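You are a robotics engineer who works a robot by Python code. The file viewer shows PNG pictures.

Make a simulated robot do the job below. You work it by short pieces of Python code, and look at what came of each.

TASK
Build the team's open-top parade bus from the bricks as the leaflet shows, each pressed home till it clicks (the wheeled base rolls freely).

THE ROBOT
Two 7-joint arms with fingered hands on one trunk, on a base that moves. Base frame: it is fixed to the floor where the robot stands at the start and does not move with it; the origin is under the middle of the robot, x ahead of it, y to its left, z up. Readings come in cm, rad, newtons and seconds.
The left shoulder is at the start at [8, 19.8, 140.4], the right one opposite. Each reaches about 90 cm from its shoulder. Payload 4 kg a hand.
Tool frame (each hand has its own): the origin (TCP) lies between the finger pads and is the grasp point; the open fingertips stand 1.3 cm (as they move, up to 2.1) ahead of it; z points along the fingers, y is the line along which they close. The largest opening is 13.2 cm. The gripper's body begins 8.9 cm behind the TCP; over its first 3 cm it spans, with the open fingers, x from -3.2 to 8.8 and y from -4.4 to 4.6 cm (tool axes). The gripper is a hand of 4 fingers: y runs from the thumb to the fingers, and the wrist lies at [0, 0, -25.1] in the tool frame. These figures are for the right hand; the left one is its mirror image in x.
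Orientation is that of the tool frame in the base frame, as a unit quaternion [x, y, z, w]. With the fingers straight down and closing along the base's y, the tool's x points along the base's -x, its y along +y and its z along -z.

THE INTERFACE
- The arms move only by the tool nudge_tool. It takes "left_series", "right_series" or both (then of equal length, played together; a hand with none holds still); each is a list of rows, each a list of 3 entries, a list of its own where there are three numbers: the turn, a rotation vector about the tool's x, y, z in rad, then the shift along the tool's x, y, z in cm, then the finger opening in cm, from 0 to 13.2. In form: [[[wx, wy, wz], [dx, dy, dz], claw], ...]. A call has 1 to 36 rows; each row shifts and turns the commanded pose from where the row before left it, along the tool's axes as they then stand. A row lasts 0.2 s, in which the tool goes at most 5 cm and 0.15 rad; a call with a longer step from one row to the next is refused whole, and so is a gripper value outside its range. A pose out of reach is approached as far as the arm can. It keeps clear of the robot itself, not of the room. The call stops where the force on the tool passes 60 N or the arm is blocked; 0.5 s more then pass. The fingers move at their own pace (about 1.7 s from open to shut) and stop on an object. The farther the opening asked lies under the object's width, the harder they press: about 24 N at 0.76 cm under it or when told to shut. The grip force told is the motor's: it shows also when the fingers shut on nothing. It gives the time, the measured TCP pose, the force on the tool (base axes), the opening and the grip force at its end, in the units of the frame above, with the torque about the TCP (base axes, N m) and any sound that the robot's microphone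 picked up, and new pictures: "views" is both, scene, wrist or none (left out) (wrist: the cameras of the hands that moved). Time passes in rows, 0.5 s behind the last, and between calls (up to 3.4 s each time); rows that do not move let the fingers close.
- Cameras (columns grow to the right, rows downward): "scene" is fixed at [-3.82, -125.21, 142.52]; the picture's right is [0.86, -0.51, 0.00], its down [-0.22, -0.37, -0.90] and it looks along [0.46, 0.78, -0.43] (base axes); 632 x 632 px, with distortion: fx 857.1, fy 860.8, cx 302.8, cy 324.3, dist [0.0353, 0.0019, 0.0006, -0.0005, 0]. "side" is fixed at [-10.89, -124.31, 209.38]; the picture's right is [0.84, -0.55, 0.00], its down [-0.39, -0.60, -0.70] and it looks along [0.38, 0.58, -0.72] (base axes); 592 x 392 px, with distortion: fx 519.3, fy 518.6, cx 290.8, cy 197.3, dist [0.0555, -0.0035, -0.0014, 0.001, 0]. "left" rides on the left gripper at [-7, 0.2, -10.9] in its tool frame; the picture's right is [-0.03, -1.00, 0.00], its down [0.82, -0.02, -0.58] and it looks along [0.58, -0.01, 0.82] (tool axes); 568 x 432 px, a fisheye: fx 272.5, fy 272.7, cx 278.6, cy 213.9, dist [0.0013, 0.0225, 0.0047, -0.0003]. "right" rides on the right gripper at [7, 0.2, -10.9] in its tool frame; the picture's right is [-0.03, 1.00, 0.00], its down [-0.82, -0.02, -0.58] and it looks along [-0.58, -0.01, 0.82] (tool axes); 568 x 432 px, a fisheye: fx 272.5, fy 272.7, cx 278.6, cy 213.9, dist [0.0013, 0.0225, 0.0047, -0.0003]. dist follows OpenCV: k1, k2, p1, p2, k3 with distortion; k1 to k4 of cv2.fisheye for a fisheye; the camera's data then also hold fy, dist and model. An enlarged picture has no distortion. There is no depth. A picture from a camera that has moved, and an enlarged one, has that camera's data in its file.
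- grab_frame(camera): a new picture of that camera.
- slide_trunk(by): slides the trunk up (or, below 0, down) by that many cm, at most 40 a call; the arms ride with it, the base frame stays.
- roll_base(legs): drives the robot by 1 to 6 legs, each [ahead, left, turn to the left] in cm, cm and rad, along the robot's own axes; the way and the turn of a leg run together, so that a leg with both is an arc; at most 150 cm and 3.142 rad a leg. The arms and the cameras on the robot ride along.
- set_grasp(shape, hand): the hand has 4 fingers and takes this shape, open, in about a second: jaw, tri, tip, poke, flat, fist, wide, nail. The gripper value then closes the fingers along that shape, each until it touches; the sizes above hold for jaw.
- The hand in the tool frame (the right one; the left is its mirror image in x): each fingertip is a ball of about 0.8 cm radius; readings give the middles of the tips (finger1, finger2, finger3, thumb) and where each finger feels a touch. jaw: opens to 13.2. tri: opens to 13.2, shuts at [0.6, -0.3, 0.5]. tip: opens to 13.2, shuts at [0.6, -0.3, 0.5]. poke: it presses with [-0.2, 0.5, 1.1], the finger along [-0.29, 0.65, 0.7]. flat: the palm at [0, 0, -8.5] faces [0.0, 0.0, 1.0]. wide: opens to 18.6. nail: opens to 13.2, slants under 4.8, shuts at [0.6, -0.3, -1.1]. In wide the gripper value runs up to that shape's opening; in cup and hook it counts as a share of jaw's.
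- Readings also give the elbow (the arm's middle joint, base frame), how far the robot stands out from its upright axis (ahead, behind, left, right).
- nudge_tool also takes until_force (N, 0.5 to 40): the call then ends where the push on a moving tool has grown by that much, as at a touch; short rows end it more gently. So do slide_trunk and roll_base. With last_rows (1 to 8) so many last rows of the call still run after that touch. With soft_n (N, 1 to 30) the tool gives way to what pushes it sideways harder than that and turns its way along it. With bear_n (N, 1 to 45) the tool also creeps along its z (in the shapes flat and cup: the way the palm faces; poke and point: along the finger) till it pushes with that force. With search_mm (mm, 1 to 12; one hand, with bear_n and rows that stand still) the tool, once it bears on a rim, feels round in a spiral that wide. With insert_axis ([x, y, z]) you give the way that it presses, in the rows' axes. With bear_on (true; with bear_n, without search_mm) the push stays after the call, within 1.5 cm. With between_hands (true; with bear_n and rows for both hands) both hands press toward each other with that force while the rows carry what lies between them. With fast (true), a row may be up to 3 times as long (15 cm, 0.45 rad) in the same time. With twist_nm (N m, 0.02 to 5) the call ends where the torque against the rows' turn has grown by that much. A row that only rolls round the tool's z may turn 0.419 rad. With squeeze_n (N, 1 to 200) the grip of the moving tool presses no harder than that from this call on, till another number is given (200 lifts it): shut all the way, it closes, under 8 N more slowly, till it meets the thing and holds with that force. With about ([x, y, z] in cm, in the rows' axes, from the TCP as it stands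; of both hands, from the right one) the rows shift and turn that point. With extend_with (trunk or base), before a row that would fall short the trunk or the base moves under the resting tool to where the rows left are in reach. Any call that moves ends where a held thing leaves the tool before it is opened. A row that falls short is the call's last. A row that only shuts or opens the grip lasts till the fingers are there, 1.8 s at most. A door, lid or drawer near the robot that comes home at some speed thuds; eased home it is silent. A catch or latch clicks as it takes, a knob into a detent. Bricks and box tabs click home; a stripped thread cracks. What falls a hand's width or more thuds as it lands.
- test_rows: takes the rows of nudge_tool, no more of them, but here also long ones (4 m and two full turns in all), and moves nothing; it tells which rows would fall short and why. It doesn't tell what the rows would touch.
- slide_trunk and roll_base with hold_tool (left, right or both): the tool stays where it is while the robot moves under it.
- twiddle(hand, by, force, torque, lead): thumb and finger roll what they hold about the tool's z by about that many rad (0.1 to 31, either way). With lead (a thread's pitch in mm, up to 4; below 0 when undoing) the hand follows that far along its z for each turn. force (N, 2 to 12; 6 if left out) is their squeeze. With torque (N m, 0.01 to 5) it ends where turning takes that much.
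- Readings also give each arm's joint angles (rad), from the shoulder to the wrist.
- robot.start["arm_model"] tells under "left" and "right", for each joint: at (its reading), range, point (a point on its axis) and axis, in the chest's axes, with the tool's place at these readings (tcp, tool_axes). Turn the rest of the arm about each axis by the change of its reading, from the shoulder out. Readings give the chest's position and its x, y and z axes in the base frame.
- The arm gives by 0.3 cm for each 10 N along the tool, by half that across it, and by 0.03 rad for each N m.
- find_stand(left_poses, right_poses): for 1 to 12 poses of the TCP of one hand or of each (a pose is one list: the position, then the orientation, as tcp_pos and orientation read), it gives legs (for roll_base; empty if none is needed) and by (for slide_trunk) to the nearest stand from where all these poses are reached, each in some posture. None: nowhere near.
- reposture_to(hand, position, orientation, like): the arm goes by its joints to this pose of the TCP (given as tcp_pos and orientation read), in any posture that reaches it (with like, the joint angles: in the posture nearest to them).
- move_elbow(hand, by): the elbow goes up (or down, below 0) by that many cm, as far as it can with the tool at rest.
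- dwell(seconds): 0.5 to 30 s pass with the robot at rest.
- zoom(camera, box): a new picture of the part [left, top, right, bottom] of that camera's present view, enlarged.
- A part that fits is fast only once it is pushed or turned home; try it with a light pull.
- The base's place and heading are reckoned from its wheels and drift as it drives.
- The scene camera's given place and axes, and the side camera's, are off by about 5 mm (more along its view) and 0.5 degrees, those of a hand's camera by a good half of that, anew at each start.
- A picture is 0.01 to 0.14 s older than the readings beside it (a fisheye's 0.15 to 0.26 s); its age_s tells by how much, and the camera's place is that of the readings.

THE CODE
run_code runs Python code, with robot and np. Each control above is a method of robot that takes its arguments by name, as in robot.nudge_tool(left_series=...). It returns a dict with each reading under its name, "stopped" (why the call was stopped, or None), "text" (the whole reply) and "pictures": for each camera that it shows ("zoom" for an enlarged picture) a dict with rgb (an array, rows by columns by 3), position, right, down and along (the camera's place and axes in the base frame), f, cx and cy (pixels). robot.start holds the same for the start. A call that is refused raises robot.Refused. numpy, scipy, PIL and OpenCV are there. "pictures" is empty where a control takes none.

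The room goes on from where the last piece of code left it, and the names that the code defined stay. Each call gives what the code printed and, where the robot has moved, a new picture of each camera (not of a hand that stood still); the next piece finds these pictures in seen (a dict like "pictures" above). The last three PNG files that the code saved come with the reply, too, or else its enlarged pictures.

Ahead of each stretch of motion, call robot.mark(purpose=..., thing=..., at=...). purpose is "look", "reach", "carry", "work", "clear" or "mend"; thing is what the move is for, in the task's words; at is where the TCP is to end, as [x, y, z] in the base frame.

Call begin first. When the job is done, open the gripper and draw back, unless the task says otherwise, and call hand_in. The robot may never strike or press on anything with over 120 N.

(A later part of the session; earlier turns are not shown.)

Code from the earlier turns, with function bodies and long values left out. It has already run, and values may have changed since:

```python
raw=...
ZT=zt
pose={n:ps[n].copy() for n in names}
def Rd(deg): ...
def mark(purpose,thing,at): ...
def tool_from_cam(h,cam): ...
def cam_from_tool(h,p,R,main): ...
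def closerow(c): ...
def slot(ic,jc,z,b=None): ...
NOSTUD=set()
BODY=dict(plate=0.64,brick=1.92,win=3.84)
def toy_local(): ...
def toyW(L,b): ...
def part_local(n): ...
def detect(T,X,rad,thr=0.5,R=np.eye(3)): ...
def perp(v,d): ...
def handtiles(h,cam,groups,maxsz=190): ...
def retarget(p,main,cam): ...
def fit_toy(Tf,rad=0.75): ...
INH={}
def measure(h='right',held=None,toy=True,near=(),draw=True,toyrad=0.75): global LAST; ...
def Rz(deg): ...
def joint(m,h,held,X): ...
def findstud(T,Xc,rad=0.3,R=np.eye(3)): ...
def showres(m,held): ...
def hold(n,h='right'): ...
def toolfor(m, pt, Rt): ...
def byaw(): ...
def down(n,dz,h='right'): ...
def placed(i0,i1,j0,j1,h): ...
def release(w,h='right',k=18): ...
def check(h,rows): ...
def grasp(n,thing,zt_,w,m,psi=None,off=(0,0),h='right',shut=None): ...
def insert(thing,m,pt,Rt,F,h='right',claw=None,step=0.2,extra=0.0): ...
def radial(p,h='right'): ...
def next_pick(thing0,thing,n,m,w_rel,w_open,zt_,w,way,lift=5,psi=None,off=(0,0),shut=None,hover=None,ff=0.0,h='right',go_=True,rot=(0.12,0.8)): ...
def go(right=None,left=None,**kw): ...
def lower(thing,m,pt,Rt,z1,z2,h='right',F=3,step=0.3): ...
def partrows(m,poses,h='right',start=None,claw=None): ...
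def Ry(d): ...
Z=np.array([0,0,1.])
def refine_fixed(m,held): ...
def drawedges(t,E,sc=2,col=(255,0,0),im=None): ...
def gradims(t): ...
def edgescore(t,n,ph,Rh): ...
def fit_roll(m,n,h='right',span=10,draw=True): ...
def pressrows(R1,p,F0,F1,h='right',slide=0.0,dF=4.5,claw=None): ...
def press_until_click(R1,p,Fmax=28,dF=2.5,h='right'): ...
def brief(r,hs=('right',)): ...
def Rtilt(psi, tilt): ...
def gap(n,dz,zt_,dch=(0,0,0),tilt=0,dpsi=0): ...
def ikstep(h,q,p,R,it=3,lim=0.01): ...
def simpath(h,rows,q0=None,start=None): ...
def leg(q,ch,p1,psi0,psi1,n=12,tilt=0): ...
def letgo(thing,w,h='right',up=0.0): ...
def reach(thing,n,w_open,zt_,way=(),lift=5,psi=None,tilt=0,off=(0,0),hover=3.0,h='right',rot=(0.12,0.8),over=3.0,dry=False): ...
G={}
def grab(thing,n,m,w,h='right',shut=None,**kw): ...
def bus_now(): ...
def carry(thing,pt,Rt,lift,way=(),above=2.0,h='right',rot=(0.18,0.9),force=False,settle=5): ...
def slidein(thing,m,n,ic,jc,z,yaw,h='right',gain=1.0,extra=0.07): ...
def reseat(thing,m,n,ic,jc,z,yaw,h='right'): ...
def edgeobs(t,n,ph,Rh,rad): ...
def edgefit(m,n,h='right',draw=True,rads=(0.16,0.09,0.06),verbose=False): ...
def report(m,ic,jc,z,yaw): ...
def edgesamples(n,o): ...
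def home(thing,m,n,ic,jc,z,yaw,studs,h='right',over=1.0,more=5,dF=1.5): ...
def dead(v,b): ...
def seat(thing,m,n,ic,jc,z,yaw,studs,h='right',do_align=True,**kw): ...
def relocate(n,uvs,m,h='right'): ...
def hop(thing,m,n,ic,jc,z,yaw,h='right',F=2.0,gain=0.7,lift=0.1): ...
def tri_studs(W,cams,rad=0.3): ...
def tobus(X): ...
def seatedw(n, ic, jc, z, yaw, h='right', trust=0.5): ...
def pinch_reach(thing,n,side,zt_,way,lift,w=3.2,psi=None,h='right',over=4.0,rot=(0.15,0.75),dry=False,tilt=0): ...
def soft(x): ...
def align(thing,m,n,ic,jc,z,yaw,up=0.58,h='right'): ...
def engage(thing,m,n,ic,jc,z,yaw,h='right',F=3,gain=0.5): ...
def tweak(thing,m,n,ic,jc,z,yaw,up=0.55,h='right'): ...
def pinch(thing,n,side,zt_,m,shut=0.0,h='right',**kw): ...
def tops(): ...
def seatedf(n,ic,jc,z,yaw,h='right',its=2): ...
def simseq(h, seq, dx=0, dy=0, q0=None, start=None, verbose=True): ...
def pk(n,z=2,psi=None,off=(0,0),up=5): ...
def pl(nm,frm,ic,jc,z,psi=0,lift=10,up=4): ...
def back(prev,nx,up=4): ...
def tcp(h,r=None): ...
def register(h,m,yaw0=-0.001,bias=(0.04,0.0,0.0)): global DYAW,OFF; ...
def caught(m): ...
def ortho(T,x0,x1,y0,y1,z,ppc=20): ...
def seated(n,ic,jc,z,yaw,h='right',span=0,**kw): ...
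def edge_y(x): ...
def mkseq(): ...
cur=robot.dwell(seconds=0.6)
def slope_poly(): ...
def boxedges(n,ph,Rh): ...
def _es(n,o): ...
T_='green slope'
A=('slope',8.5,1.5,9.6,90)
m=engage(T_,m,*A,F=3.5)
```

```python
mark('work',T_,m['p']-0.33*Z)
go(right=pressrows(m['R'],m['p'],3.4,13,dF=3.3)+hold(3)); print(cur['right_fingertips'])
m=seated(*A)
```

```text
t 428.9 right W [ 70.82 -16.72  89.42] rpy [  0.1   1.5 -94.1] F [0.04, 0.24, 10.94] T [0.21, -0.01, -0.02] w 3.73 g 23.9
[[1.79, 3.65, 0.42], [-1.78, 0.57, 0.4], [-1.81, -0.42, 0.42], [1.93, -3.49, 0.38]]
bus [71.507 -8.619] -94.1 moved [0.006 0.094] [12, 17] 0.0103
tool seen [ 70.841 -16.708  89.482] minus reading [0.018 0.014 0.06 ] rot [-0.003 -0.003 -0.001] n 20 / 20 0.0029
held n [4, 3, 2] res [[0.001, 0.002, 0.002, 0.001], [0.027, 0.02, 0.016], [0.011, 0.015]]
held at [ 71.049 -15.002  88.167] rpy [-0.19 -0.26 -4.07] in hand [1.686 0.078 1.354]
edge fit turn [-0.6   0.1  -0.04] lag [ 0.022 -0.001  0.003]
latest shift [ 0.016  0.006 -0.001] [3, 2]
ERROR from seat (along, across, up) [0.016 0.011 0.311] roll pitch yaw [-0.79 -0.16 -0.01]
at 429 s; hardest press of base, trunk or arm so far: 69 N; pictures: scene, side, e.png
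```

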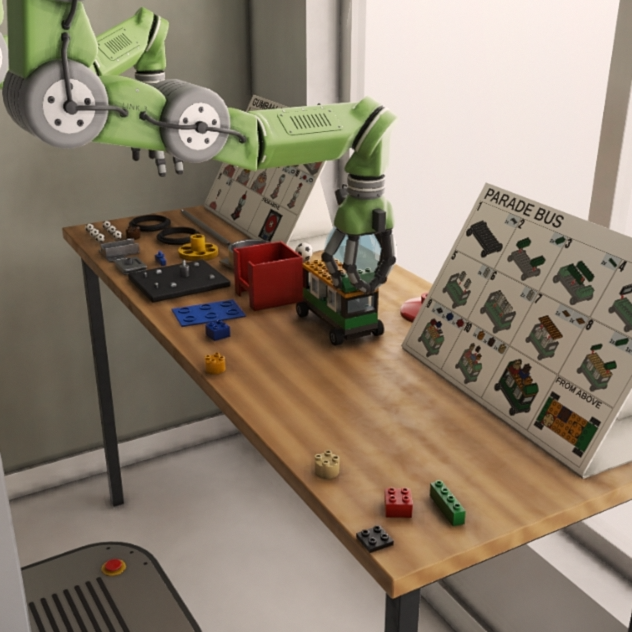

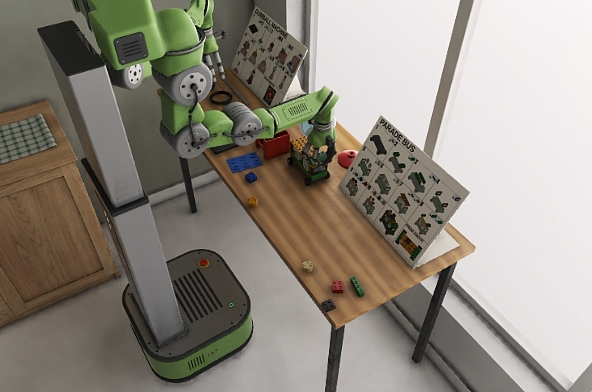

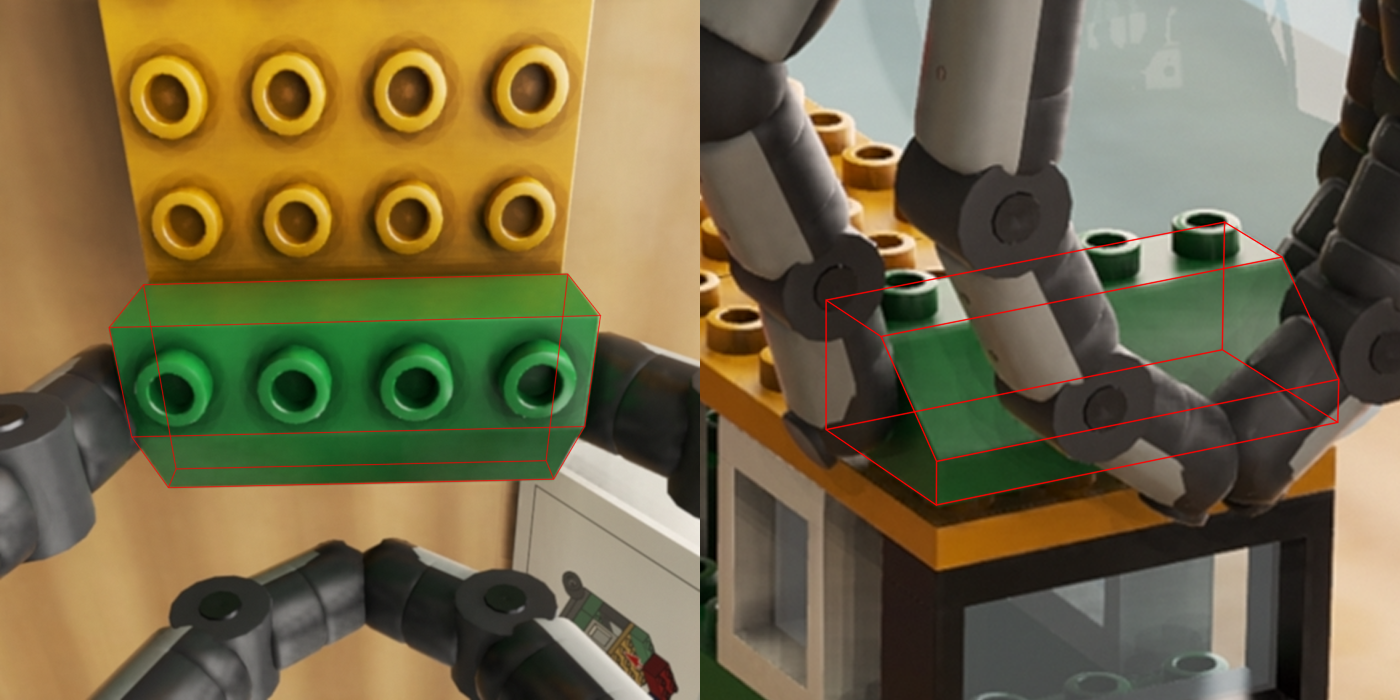

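```python
m=home(T_,m,*A,8,over=2,more=6,dF=2); print(cur['right_fingertips'])
```

```text
t 430.8 right W [ 70.79 -16.7   89.37] rpy [  0.6   1.8 -94. ] F [0.14, -0.14, 20.83] T [0.29, -0.03, 0.01] w 3.73 g 23.6
t 431.5 right W [ 70.79 -16.7   89.37] rpy [  0.6   1.8 -94. ] F [-0.16, 0.35, 20.73] T [0.34, -0.01, -0.05] w 3.73 g 24.0
t 432.2 right W [ 70.78 -16.65  89.09] rpy [  0.6   1.8 -94.1] F [0.85, 0.34, 21.41] T [0.38, -0.02, 0.0] w 3.7 g 24.0
t 432.9 right W [ 70.8  -16.56  89.09] rpy [  0.7   1.9 -94. ] F [0.54, 0.21, 23.18] T [0.44, -0.01, 0.01] w 3.7 g 24.1
t 433.6 right W [ 70.79 -16.54  89.05] rpy [  0.7   2.1 -93.9] F [0.64, 0.11, 24.75] T [0.45, 0.03, 0.0] w 3.7 g 24.1
bus [71.508 -8.569] -94.15 moved [0.001 0.051] [9, 16] 0.0132
tool seen [ 70.807 -16.663  89.043] minus reading [ 0.015 -0.12  -0.01 ] rot [-0.004 -0.002 -0.003] n 20 / 20 0.0035
held n [4, 3, 2] res [[0.001, 0.002, 0.002, 0.001], [0.027, 0.015, 0.015], [0.013, 0.012]]
held at [ 71.048 -14.966  87.884] rpy [-0.24 -0.55 -4.09] in hand [1.672 0.103 1.214]
edge fit turn [-0.38  0.12 -0.04] lag [0.022 0.001 0.003]
latest shift [0.015 0.016 0.007] [3, 3]
ERROR from seat (along, across, up) [0.018 0.011 0.022] roll pitch yaw [-0.62 -0.43  0.03]
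NO CLICK
[[1.82, 3.81, 0.48], [-1.78, 0.57, 0.4], [-1.81, -0.42, 0.42], [1.93, -3.49, 0.38]]
at 434 s; hardest press of base, trunk or arm so far: 69 N; pictures: scene, right, side, e.png
```

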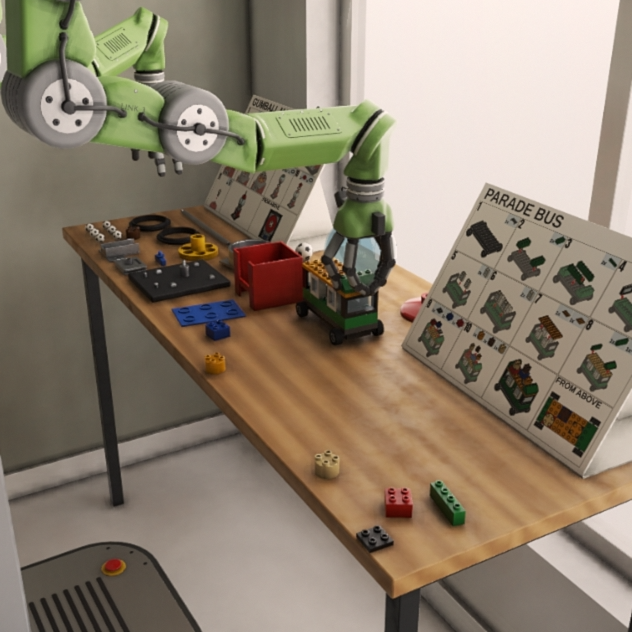

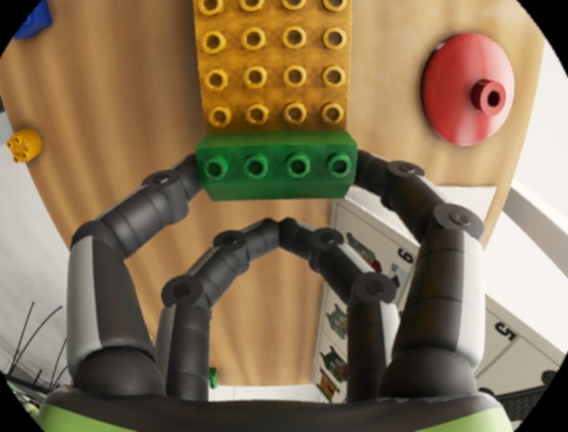

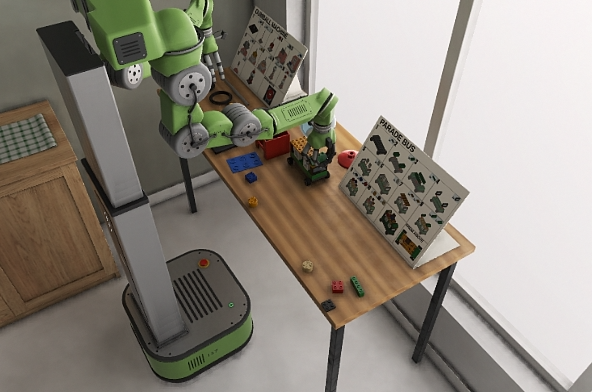

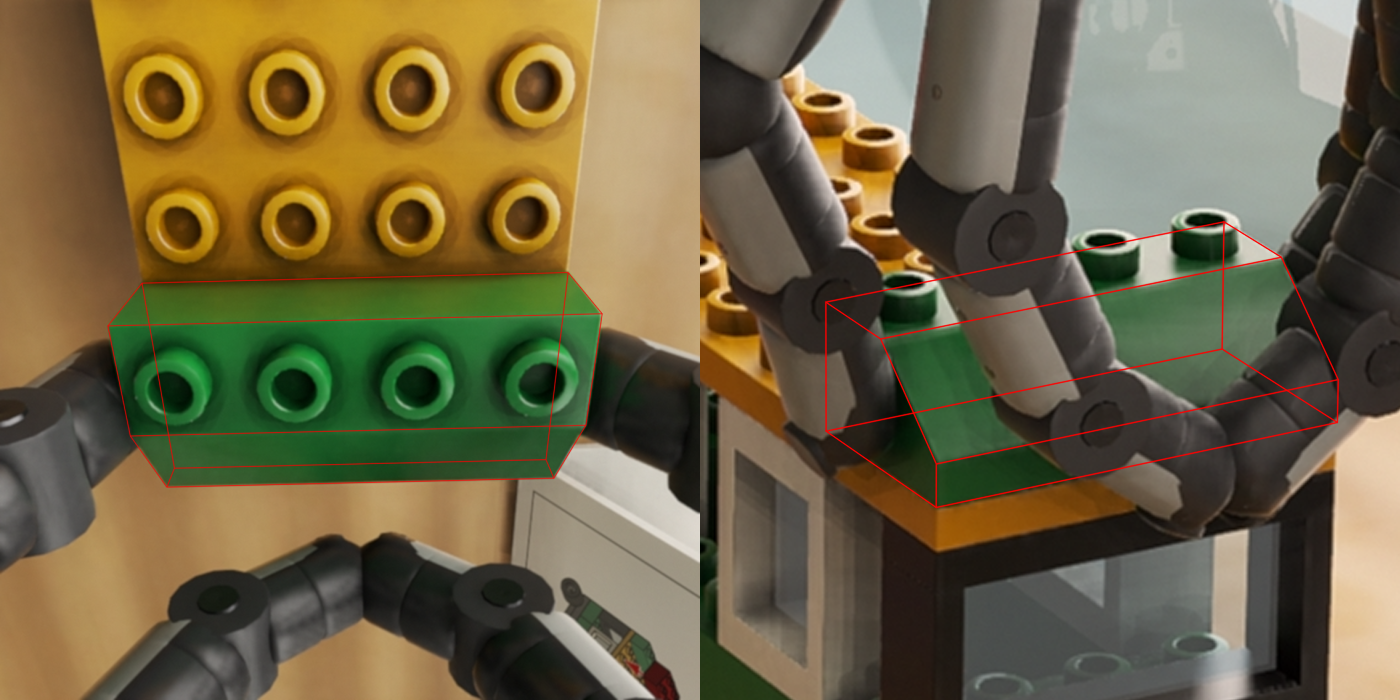

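```python
rows=pressrows(m['R'],m['p'],0,3,dF=1.5)
for r_ in rows: r_[0]=[0.013,0,0]
mark('work',T_,m['p']); go(right=rows+hold(3))
if 'click' not in cur['text']: print(press_until_click(m['R'],m['p'],30,dF=2))
m=seated(*A); print(cur['right_fingertips'])
```

```text
t 434.7 right W [ 70.87 -16.57  88.98] rpy [ -0.6   1.9 -94.1] F [1.67, -0.08, 25.54] T [0.48, -0.08, -0.01] w 3.7 g 24.0
  > heard: click
bus [71.504 -8.611] -94.14 moved [-0.005 -0.043] [10, 16] 0.0109
tool seen [ 70.799 -16.705  88.981] minus reading [-0.073 -0.132 -0.001] rot [-0.003 -0.003 -0.001] n 20 / 20 0.0029
held n [4, 3, 2] res [[0.001, 0.002, 0.001, 0.001], [0.034, 0.016, 0.014], [0.01, 0.013]]
held at [ 71.042 -15.026  87.862] rpy [-0.65 -0.01 -4.11] in hand [1.656 0.129 1.171]
edge fit turn [ 0.09  0.16 -0.01] lag [0.019 0.001 0.01 ]
latest shift [0.015 0.009 0.005] [3, 2]
ERROR from seat (along, across, up) [ 0.021  0.01  -0.005] roll pitch yaw [-0.56  0.15  0.02]
[[1.82, 3.81, 0.48], [-1.78, 0.57, 0.4], [-1.81, -0.42, 0.42], [1.93, -3.49, 0.38]]
at 435 s; hardest press of base, trunk or arm so far: 69 N; pictures: scene, side, e.png
```

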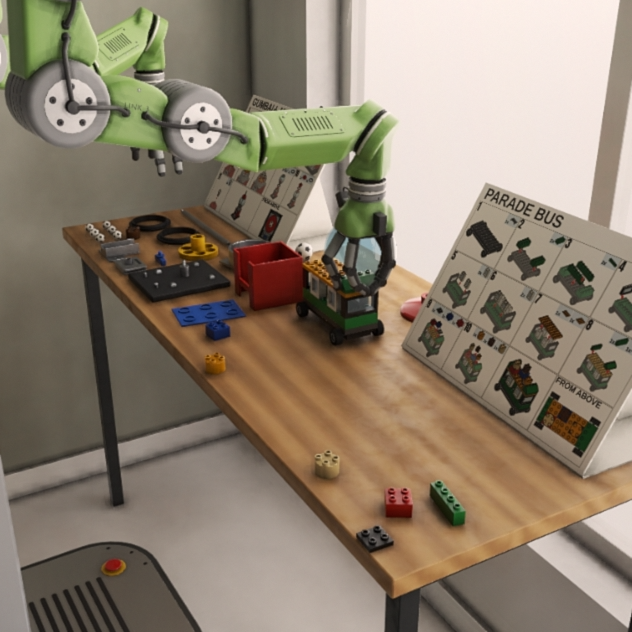

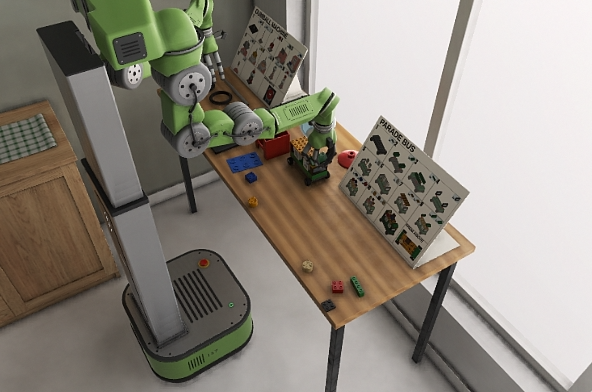

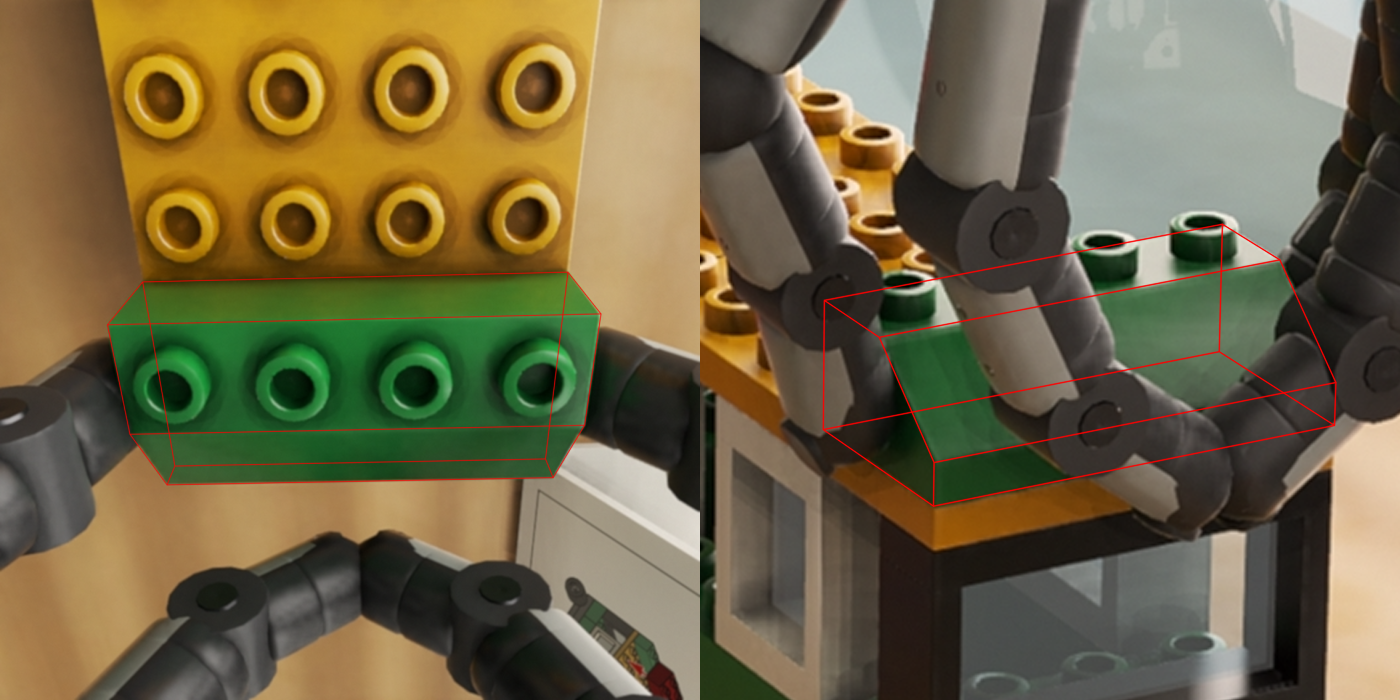

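```python
letgo(T_,8.0); print(cur['right_fingertips'])
placed(8,9,0,3,1.92); print(NOSTUD); 
for j in range(4):
    (NOSTUD.add if isinstance(NOSTUD,set) else NOSTUD.append)((9,j))
INH.pop('right',None)
n='g14'; T_='green 1x4 brick'
ok=reach(T_,n,3.2,1.85,way=[np.array([64,-32,ZT+14.5]),np.array([58,-50,ZT+11])],lift=4.5,hover=2.5,over=3.0,dry=True)
```

```text
t 437.0 right W [ 70.73 -16.8   88.85] rpy [ -1.6   1.  -94.1] F [0.1, -0.2, -0.6] T [0.02, 0.0, -0.01] w 8.46 g 0.1
[[1.77, 5.3, 0.48], [-1.74, 4.74, 0.42], [-1.81, -4.79, 0.66], [1.92, -4.96, 0.51]]
set()
19 rows; column gap 5.2 joint margin 0.2 3 every row is in reach
NOT MOVED
at 437 s; hardest press of base, trunk or arm so far: 69 N; pictures: scene, right, side
```

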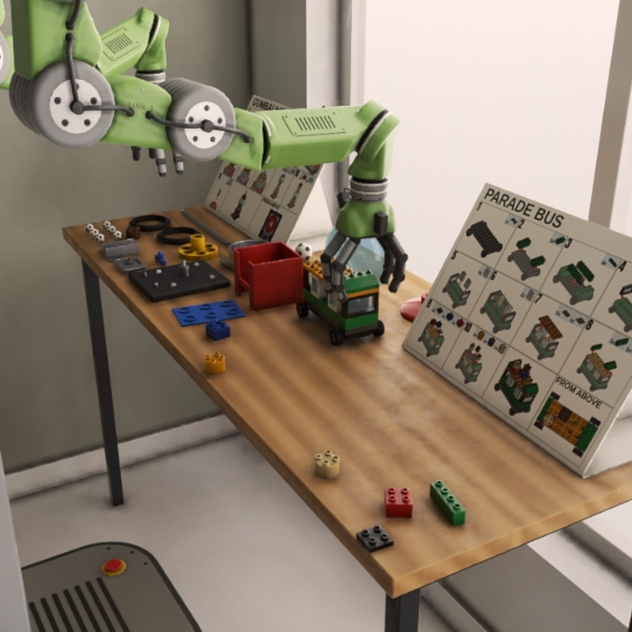

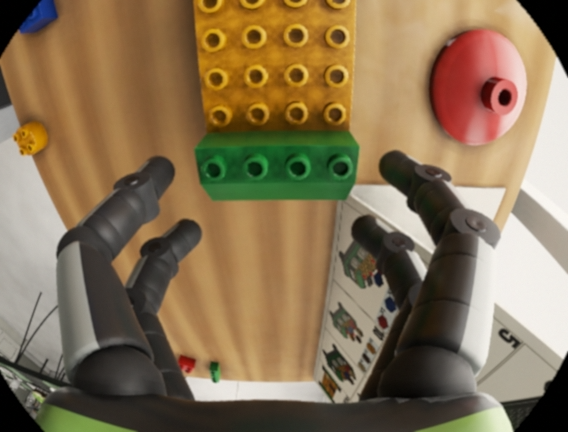

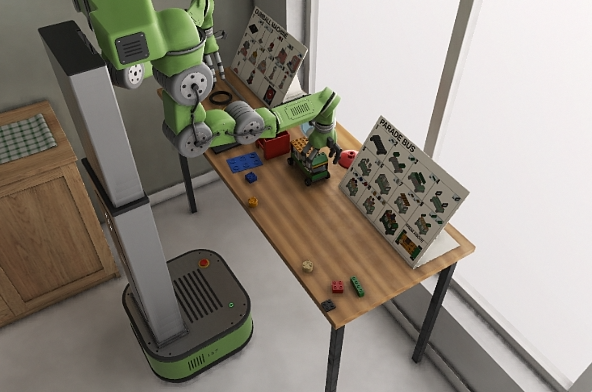

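```python
def fingerpts(p,R,w,wi=None,side=1):
    # capsule axis points of the last two finger links (rough), w opening of the pair at side, wi of the other
    out=[]
    for sx in(1,-1):
        ww=w if (sx==side or wi is None) else wi
        for sy in(1,-1):
            y0=ww/2+0.8; al=np.radians(36+5.5*(y0-0.5)); tip=np.array([1.8*sx,sy*y0,0.5]); dip=tip+2.63*np.array([0,sy*np.cos(al),-np.sin(al)])
            a2=al+np.radians(28); pip=dip+2.7*np.array([0,sy*np.cos(a2),-np.sin(a2)])
            out+=[(tip+(dip-tip)*t,0.82+0.1*t) for t in np.linspace(0,1,8)]+[(dip+(pip-dip)*t,0.95) for t in np.linspace(0.2,1,5)]+[(tip+[0,sy*0.1,0.55],0.37)]
    return np.array([p+R@x for x,_ in out]),np.array([r for _,r in out])
def partdist(X,c,yaw,nx,ny,hz,rnd=False,studs=None):
    L=(X-c)@Rz(yaw)
    if rnd: dx=np.maximum(np.hypot(L[:,0],L[:,1])-1.6,0); dy=0
    else: dx=np.maximum(np.abs(L[:,0])-nx*0.8,0); dy=np.maximum(np.abs(L[:,1])-ny*0.8,0)
    d=np.sqrt(dx**2+dy**2+np.maximum(np.maximum(L[:,2]-hz,-L[:,2]),0)**2)
    for i in range(nx):
        for j in range(ny):
            if studs is not None and (i,j) not in studs: continue
            r=np.maximum(np.hypot(L[:,0]-(i-(nx-1)/2)*1.6,L[:,1]-(j-(ny-1)/2)*1.6)-0.5,0)
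            d=np.minimum(d,np.hypot(r,np.maximum(L[:,2]-hz-0.42,0)))
    return d
def loosegap(p,R,w,names,wi=None,side=1):
    X,r=fingerpts(p,R,w,wi,side)
    return {k:round(float((partdist(X,np.r_[pose[k][:2],ZT],np.degrees(pose[k][2]),raw[k][0],raw[k][1],BODY[raw[k][2]],k in('tan','org','brown'))-r).min()),2) for k in names}
psi=np.degrees(pose['g14'][2])
for w in(2.3,2.6):
  for zt_ in (1.85,2.0):
    for dx in(0,-0.5,-0.8):
        for dy in (0,0.15):
            R=Rd(psi); p=np.r_[pose['g14'][:2],ZT+zt_]+R@np.array([dx,dy,0]); print(w,zt_,dx,dy,loosegap(p,R,w,['red','g14']))
```

```text
2.3 1.85 0 0 {'red': -0.04, 'g14': 0.33}
2.3 1.85 0 0.15 {'red': 0.06, 'g14': 0.18}
2.3 1.85 -0.5 0 {'red': 0.16, 'g14': 0.33}
2.3 1.85 -0.5 0.15 {'red': 0.27, 'g14': 0.18}
2.3 1.85 -0.8 0 {'red': 0.23, 'g14': 0.33}
2.3 1.85 -0.8 0.15 {'red': 0.33, 'g14': 0.18}
2.3 2.0 0 0 {'red': 0.06, 'g14': 0.33}
2.3 2.0 0 0.15 {'red': 0.16, 'g14': 0.18}
2.3 2.0 -0.5 0 {'red': 0.27, 'g14': 0.33}
2.3 2.0 -0.5 0.15 {'red': 0.37, 'g14': 0.18}
2.3 2.0 -0.8 0 {'red': 0.34, 'g14': 0.33}
2.3 2.0 -0.8 0.15 {'red': 0.44, 'g14': 0.18}
2.6 1.85 0 0 {'red': -0.1, 'g14': 0.48}
2.6 1.85 0 0.15 {'red': -0.01, 'g14': 0.33}
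2.6 1.85 -0.5 0 {'red': 0.09, 'g14': 0.48}
2.6 1.85 -0.5 0.15 {'red': 0.19, 'g14': 0.33}
2.6 1.85 -0.8 0 {'red': 0.16, 'g14': 0.48}
2.6 1.85 -0.8 0.15 {'red': 0.26, 'g14': 0.33}
2.6 2.0 0 0 {'red': 0.01, 'g14': 0.48}
2.6 2.0 0 0.15 {'red': 0.1, 'g14': 0.33}
2.6 2.0 -0.5 0 {'red': 0.21, 'g14': 0.48}
2.6 2.0 -0.5 0.15 {'red': 0.3, 'g14': 0.33}
2.6 2.0 -0.8 0 {'red': 0.27, 'g14': 0.48}
2.6 2.0 -0.8 0.15 {'red': 0.36, 'g14': 0.33}
at 437 s; hardest press of base, trunk or arm so far: 69 N; pictures: none, as the robot has not moved
```

```python
ok=reach(T_,n,2.4,1.9,way=[np.array([64,-32,ZT+14.5]),np.array([58,-50,ZT+11])],lift=4.5,hover=2.2,over=3.0,off=(0.5,0))
if ok:
    m=measure('right',None,False,['red','blk','tan','g14'])
    print(G['right'][0]-m['p'])
```

```text
19 rows; column gap 5.2 joint margin 0.2 3 every row is in reach
t 441.6 right W [ 54.2  -60.04  82.41] rpy [   0.1    0.1 -102.3] F [-0.07, -0.15, 0.08] T [-0.01, 0.0, 0.03] w 2.43 g 0.1
[0.963, 0.286, 0.703, 0.36, 0.483, -1.613, -0.274] gap 14.6
tool seen [ 54.254 -60.396  82.402] minus reading [ 0.052 -0.354 -0.01 ] rot [-0.    -0.001 -0.002] n 13 / 13 0.0027
[-0.108  0.077 -2.242]
at 442 s; hardest press of base, trunk or arm so far: 69 N; pictures: scene, right, side, m.png
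```

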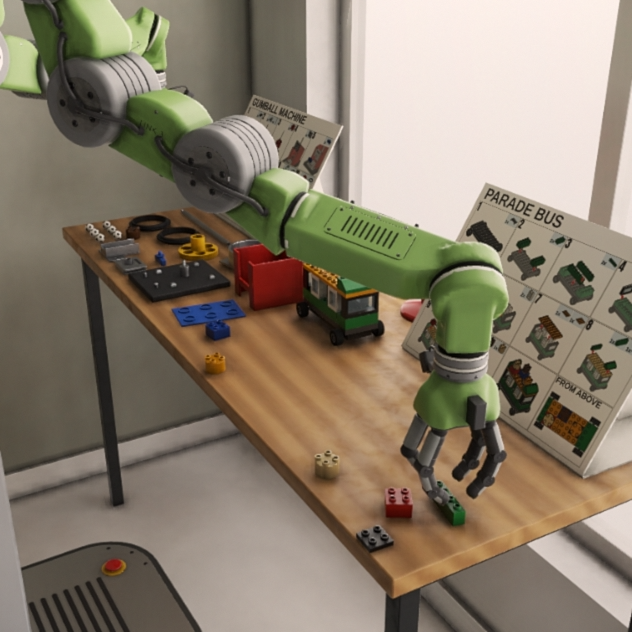

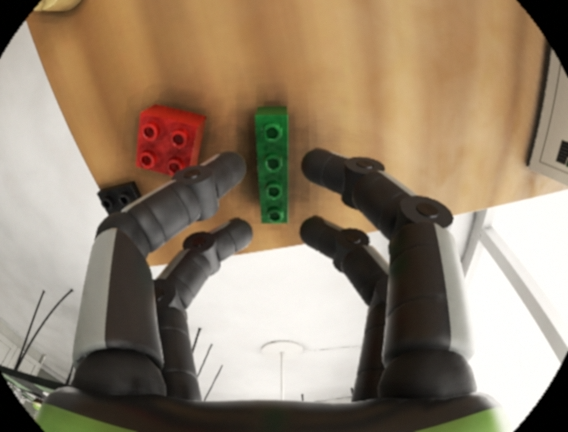

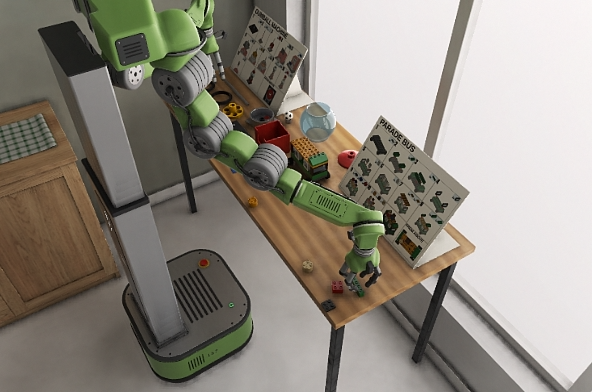

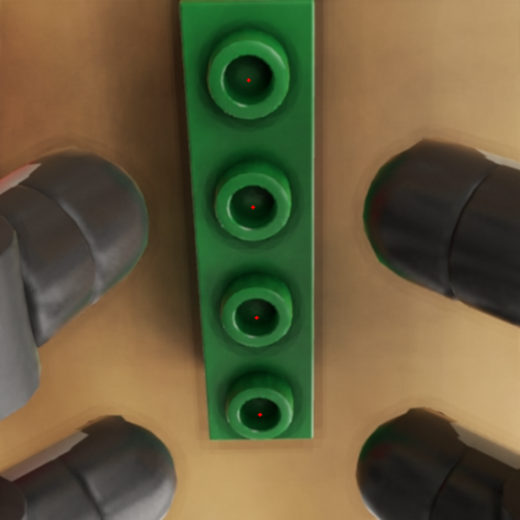

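```python
print(grab(T_,n,m,1.6)); print(cur['right_fingertips'])
```

```text
t 443.4 right W [ 54.05 -60.06  80.16] rpy [  -0.2   -0.  -102.7] F [-0.09, -0.06, 0.12] T [0.02, -0.01, 0.04] w 1.38 g 24.5
[[1.82, 0.71, 0.41], [-1.84, 0.84, 0.44], [-1.83, -0.81, 0.42], [1.74, -0.89, 0.36]]
True
[[1.87, 1.21, 0.45], [-1.82, 1.18, 0.42], [-1.79, -1.25, 0.37], [1.87, -1.34, 0.41]]
at 443 s; hardest press of base, trunk or arm so far: 69 N; pictures: scene, right, side
```

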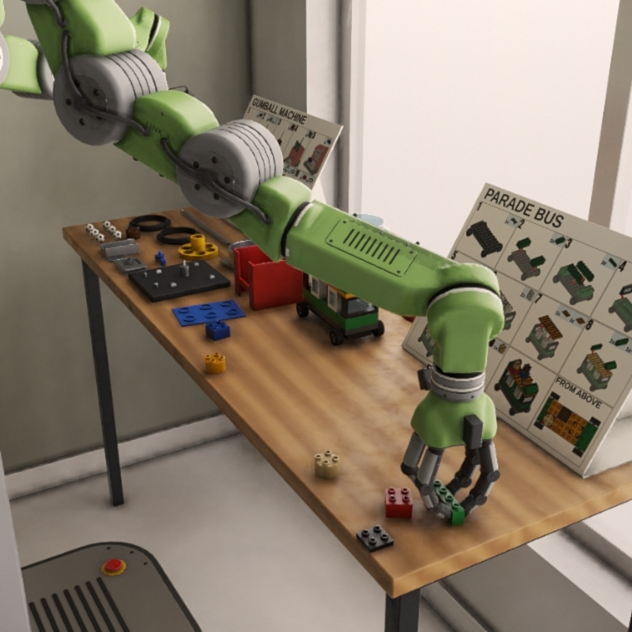

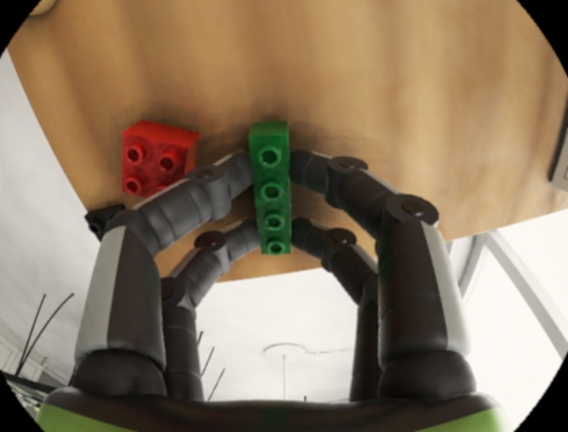

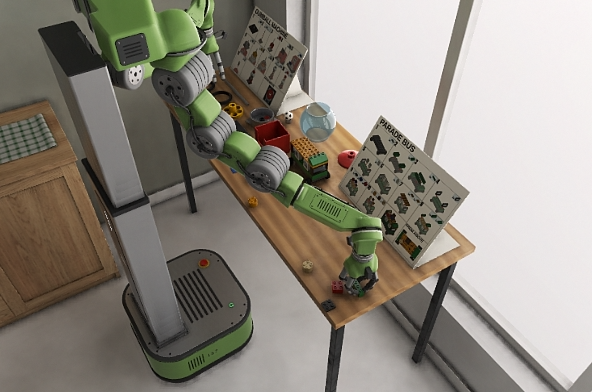

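```python
A=('g14',0,1.5,9.6,90)
if carry(T_,slot(0,1.5,9.6+1.0),Rz(byaw()+90),8,way=[np.array([60,-36,ZT+14]),np.array([66,-12,ZT+16])],above=2.5,settle=8):
    m=seated(*A)
```

```text
29 rows; column gap 1.9 joint margin 0.18 3 every row is in reach
t 450.1 right W [72.85 -1.52 90.49] rpy [-0.1  0.3 -4.3] F [0.04, 0.09, -0.03] T [-0.01, 0.0, -0.02] w 1.38 g 23.6
bus [71.498 -8.774] -94.18 moved [-0.005 -0.162] [28, 28] 0.0127
tool seen [72.842 -1.54  90.466] minus reading [-0.009 -0.016 -0.027] rot [ 0.001 -0.    -0.004] n 22 / 22 0.0023
held n [4, 1, 1] res [[0.002, 0.003, 0.002, 0.001], [0.039], [0.015]]
held at [72.468 -1.58  88.768] rpy [-0.01  0.39 -3.82] in hand [ 0.36  -0.067  1.7  ]
edge fit turn [-0.29 -0.1   0.07] lag [ 0.038 -0.001  0.033]
latest shift [ 0.031 -0.013  0.009] [1, 2]
ERROR from seat (along, across, up) [-0.02   0.463  0.931] roll pitch yaw [-0.3   0.29  0.43]
at 450 s; hardest press of base, trunk or arm so far: 69 N; pictures: scene, right, side, e.png
```

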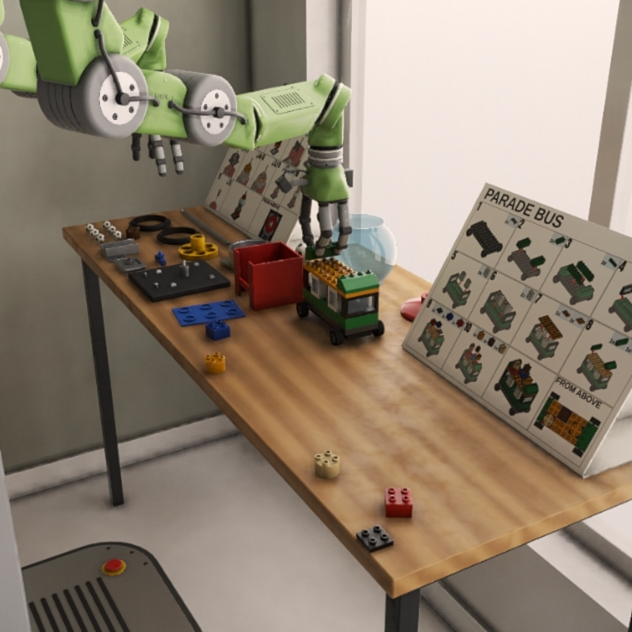

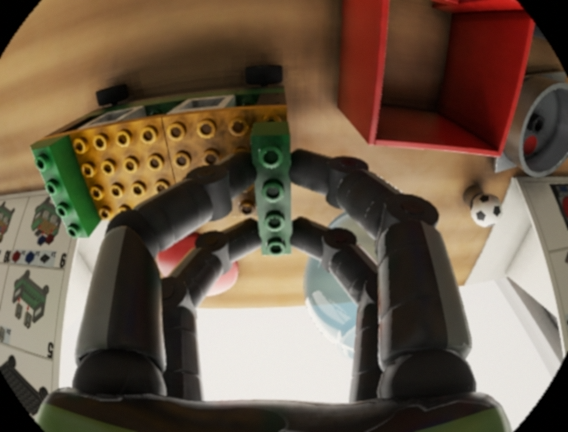

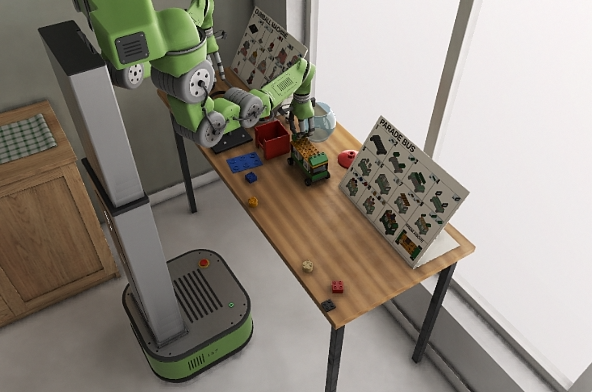

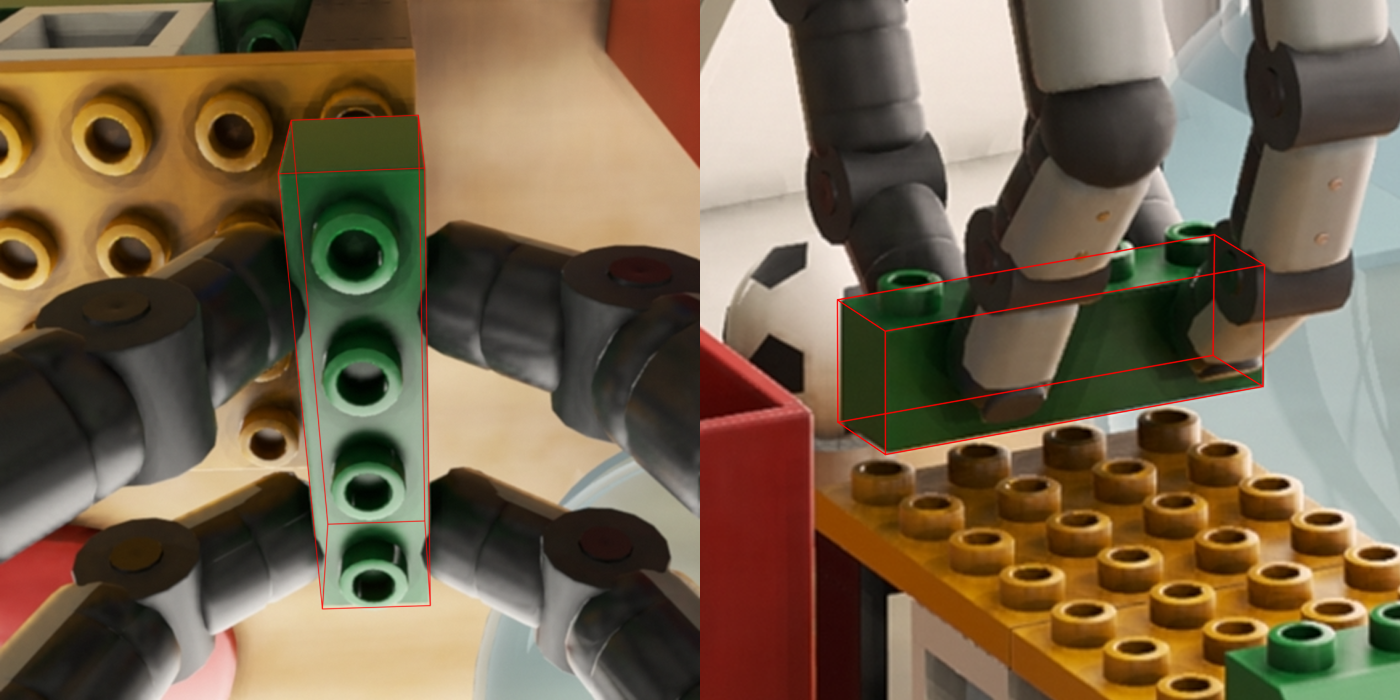

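```python
m=align(T_,m,*A)
for k in range(3):
    if np.abs(m['err'][:2]).max()<=0.05 or m['err'][2]<0.38: break
    m=tweak(T_,m,*A)
if np.abs(m['err'][:2]).max()<=0.06: m=engage(T_,m,*A,F=3)
```

```text
t 451.5 right W [72.6  -1.45 90.39] rpy [-0.1  0.3 -4.3] F [-0.1, 0.01, -0.18] T [0.0, 0.03, 0.01] w 1.38 g 24.1
bus [71.499 -8.773] -94.2 moved [0. 0.] [27, 28] 0.0131
tool seen [72.605 -1.516 90.471] minus reading [ 0.005 -0.071  0.079] rot [ 0.003 -0.001 -0.004] n 21 / 21 0.0018
held n [4, 1, 1] res [[0.001, 0.001, 0.002, 0.001], [0.008], [0.014]]
held at [72.229 -1.568 88.764] rpy [-0.21  0.39 -3.86] in hand [ 0.362 -0.083  1.709]
edge fit turn [ 0.13 -0.07  0.1 ] lag [ 0.006 -0.     0.02 ]
latest shift [ 0.004  0.013 -0.004] [1, 2]
ERROR from seat (along, across, up) [-0.056  0.195  0.909] roll pitch yaw [-0.08  0.32  0.44]
asked [-0.324  0.01  -0.246] [0. 0. 0.] got [-0.262  0.056 -0.022]
t 452.8 right W [72.43 -1.55 90.21] rpy [-0.1  0.3 -4.3] F [-0.26, -0.05, -0.36] T [0.03, -0.04, 0.0] w 1.38 g 24.3
bus [71.499 -8.773] -94.17 moved [0. 0.] [25, 27] 0.0135
tool seen [72.486 -1.59  90.266] minus reading [ 0.055 -0.044  0.054] rot [ 0.002 -0.001 -0.003] n 21 / 21 0.0029
held n [4, 1, 1] res [[0.0, 0.002, 0.002, 0.001], [0.01], [0.01]]
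held at [72.107 -1.637 88.562] rpy [-0.11  0.42 -3.83] in hand [ 0.365 -0.077  1.706]
edge fit turn [ 0.5  -0.1   0.16] lag [0.017 0.001 0.001]
latest shift [ 0.011  0.014 -0.004] [2, 2]
ERROR from seat (along, across, up) [0.01  0.09  0.708] roll pitch yaw [0.39 0.32 0.5 ]
asked [-0.139 -0.029 -0.126] got [-0.113 -0.058 -0.202]
t 454.1 right W [72.28 -1.46 90.23] rpy [-0.1  0.3 -4.3] F [-0.34, 0.09, -0.1] T [0.0, -0.01, 0.03] w 1.38 g 24.5
bus [71.499 -8.774] -94.17 moved [-0.    -0.001] [25, 28] 0.0139
tool seen [72.377 -1.56  90.221] minus reading [ 0.097 -0.104 -0.012] rot [ 0.002 -0.001 -0.003] n 21 / 21 0.0022
held n [4, 1, 1] res [[0.001, 0.002, 0.002, 0.001], [0.011], [0.008]]
held at [72.002 -1.588 88.513] rpy [ 0.39  0.42 -3.82] in hand [ 0.363 -0.057  1.709]
edge fit turn [-0.5   0.02  0.05] lag [0.024 0.001 0.005]
latest shift [ 0.018  0.006 -0.007] [1, 2]
ERROR from seat (along, across, up) [ 0.012 -0.018  0.663] roll pitch yaw [-0.1   0.45  0.4 ]
asked [-0.063  0.005 -0.055] got [-0.108  0.006 -0.045]
t 455.4 right W [72.18 -1.46 89.98] rpy [-0.1 -0.  -4.5] F [-1.05, 0.24, 4.59] T [0.04, -0.01, -0.01] w 1.39 g 24.3
bus [71.504 -8.721] -94.14 moved [0.005 0.053] [25, 27] 0.0136
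tool seen [72.236 -1.514 89.941] minus reading [ 0.056 -0.057 -0.041] rot [ 0.003  0.003 -0.001] n 19 / 19 0.0027
held n [4, 1, 1] res [[0.002, 0.001, 0.003, 0.002], [0.01], [0.009]]
held at [71.869 -1.563 88.256] rpy [-0.08 -0.04 -3.82] in hand [ 0.358 -0.078  1.686]
edge fit turn [ 0.99 -0.02  0.21] lag [0.019 0.002 0.002]
latest shift [ 0.004  0.011 -0.004] [2, 1]
ERROR from seat (along, across, up) [-0.009 -0.157  0.402] roll pitch yaw [ 0.9  -0.06  0.52]
NOT CAUGHT
at 455 s; hardest press of base, trunk or arm so far: 69 N; pictures: scene, right, side, e.png
```

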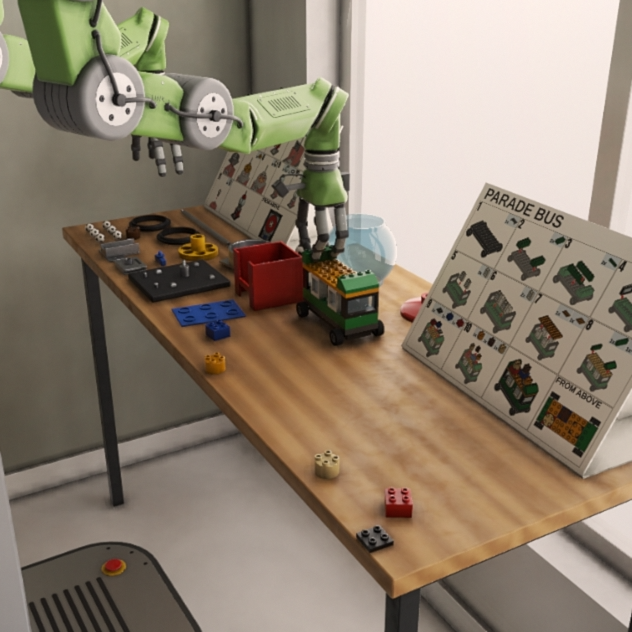

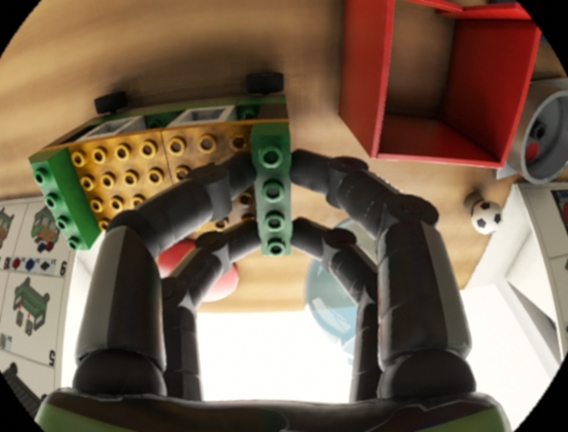

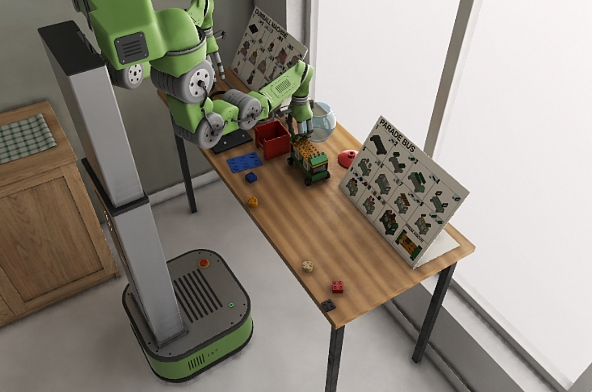

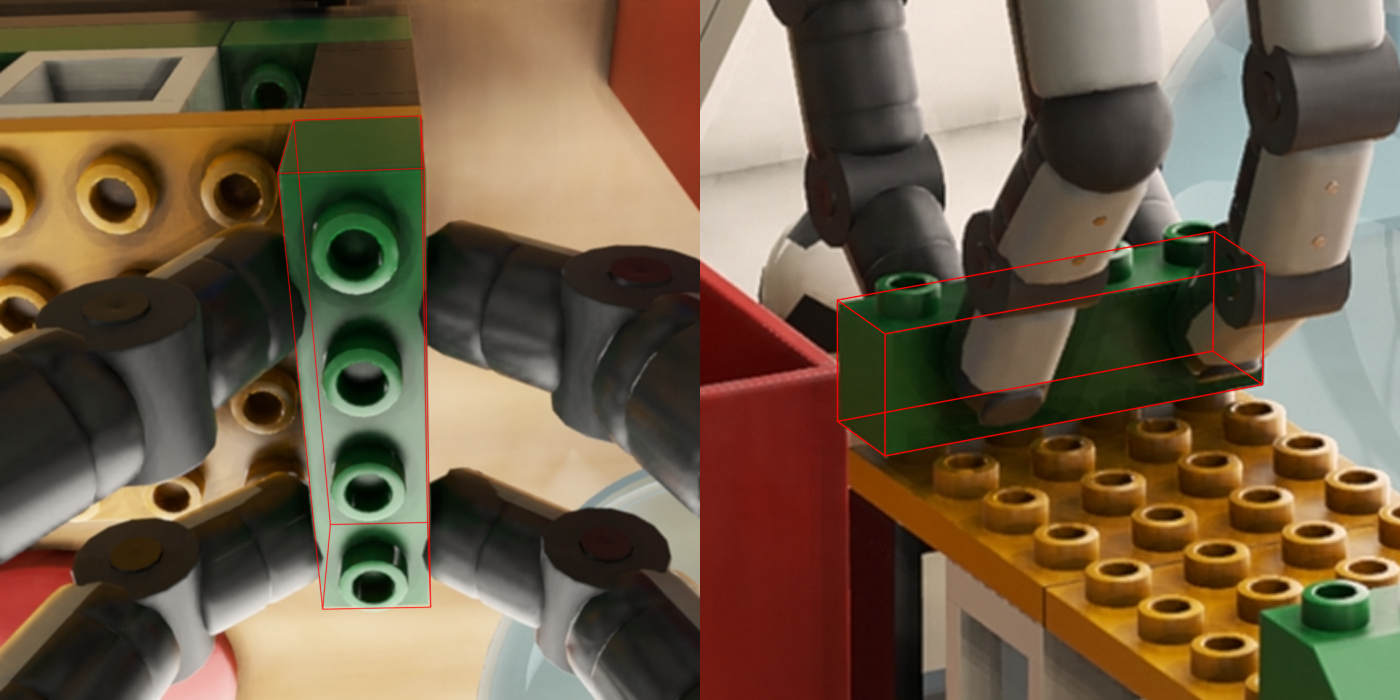

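```python
m=hop(T_,m,*A,F=2.0,gain=0.55,lift=0.06)
```

```text
t 457.5 right W [72.28 -1.68 89.88] rpy [-0.1  0.1 -4.5] F [0.46, 0.04, 2.54] T [-0.01, 0.02, 0.0] w 1.42 g 23.6
bus [71.498 -8.789] -94.17 moved [-0.006 -0.068] [25, 28] 0.0136
tool seen [72.335 -1.64  89.945] minus reading [0.054 0.036 0.063] rot [ 0.003  0.002 -0.001] n 20 / 20 0.0023
held n [4, 1, 1] res [[0.001, 0.001, 0.002, 0.001], [0.007], [0.006]]
held at [71.994 -1.631 88.266] rpy [ 0.89  0.06 -3.49] in hand [ 0.334 -0.019  1.681]
edge fit turn [-1.14  0.05  0.07] lag [ 0.015 -0.     0.002]
latest shift [ 0.008  0.02  -0.011] [1, 3]
ERROR from seat (along, across, up) [ 0.053 -0.038  0.417] roll pitch yaw [-0.25  0.12  0.75]
NOT CAUGHT
at 458 s; hardest press of base, trunk or arm so far: 69 N; pictures: scene, side, e.png
```

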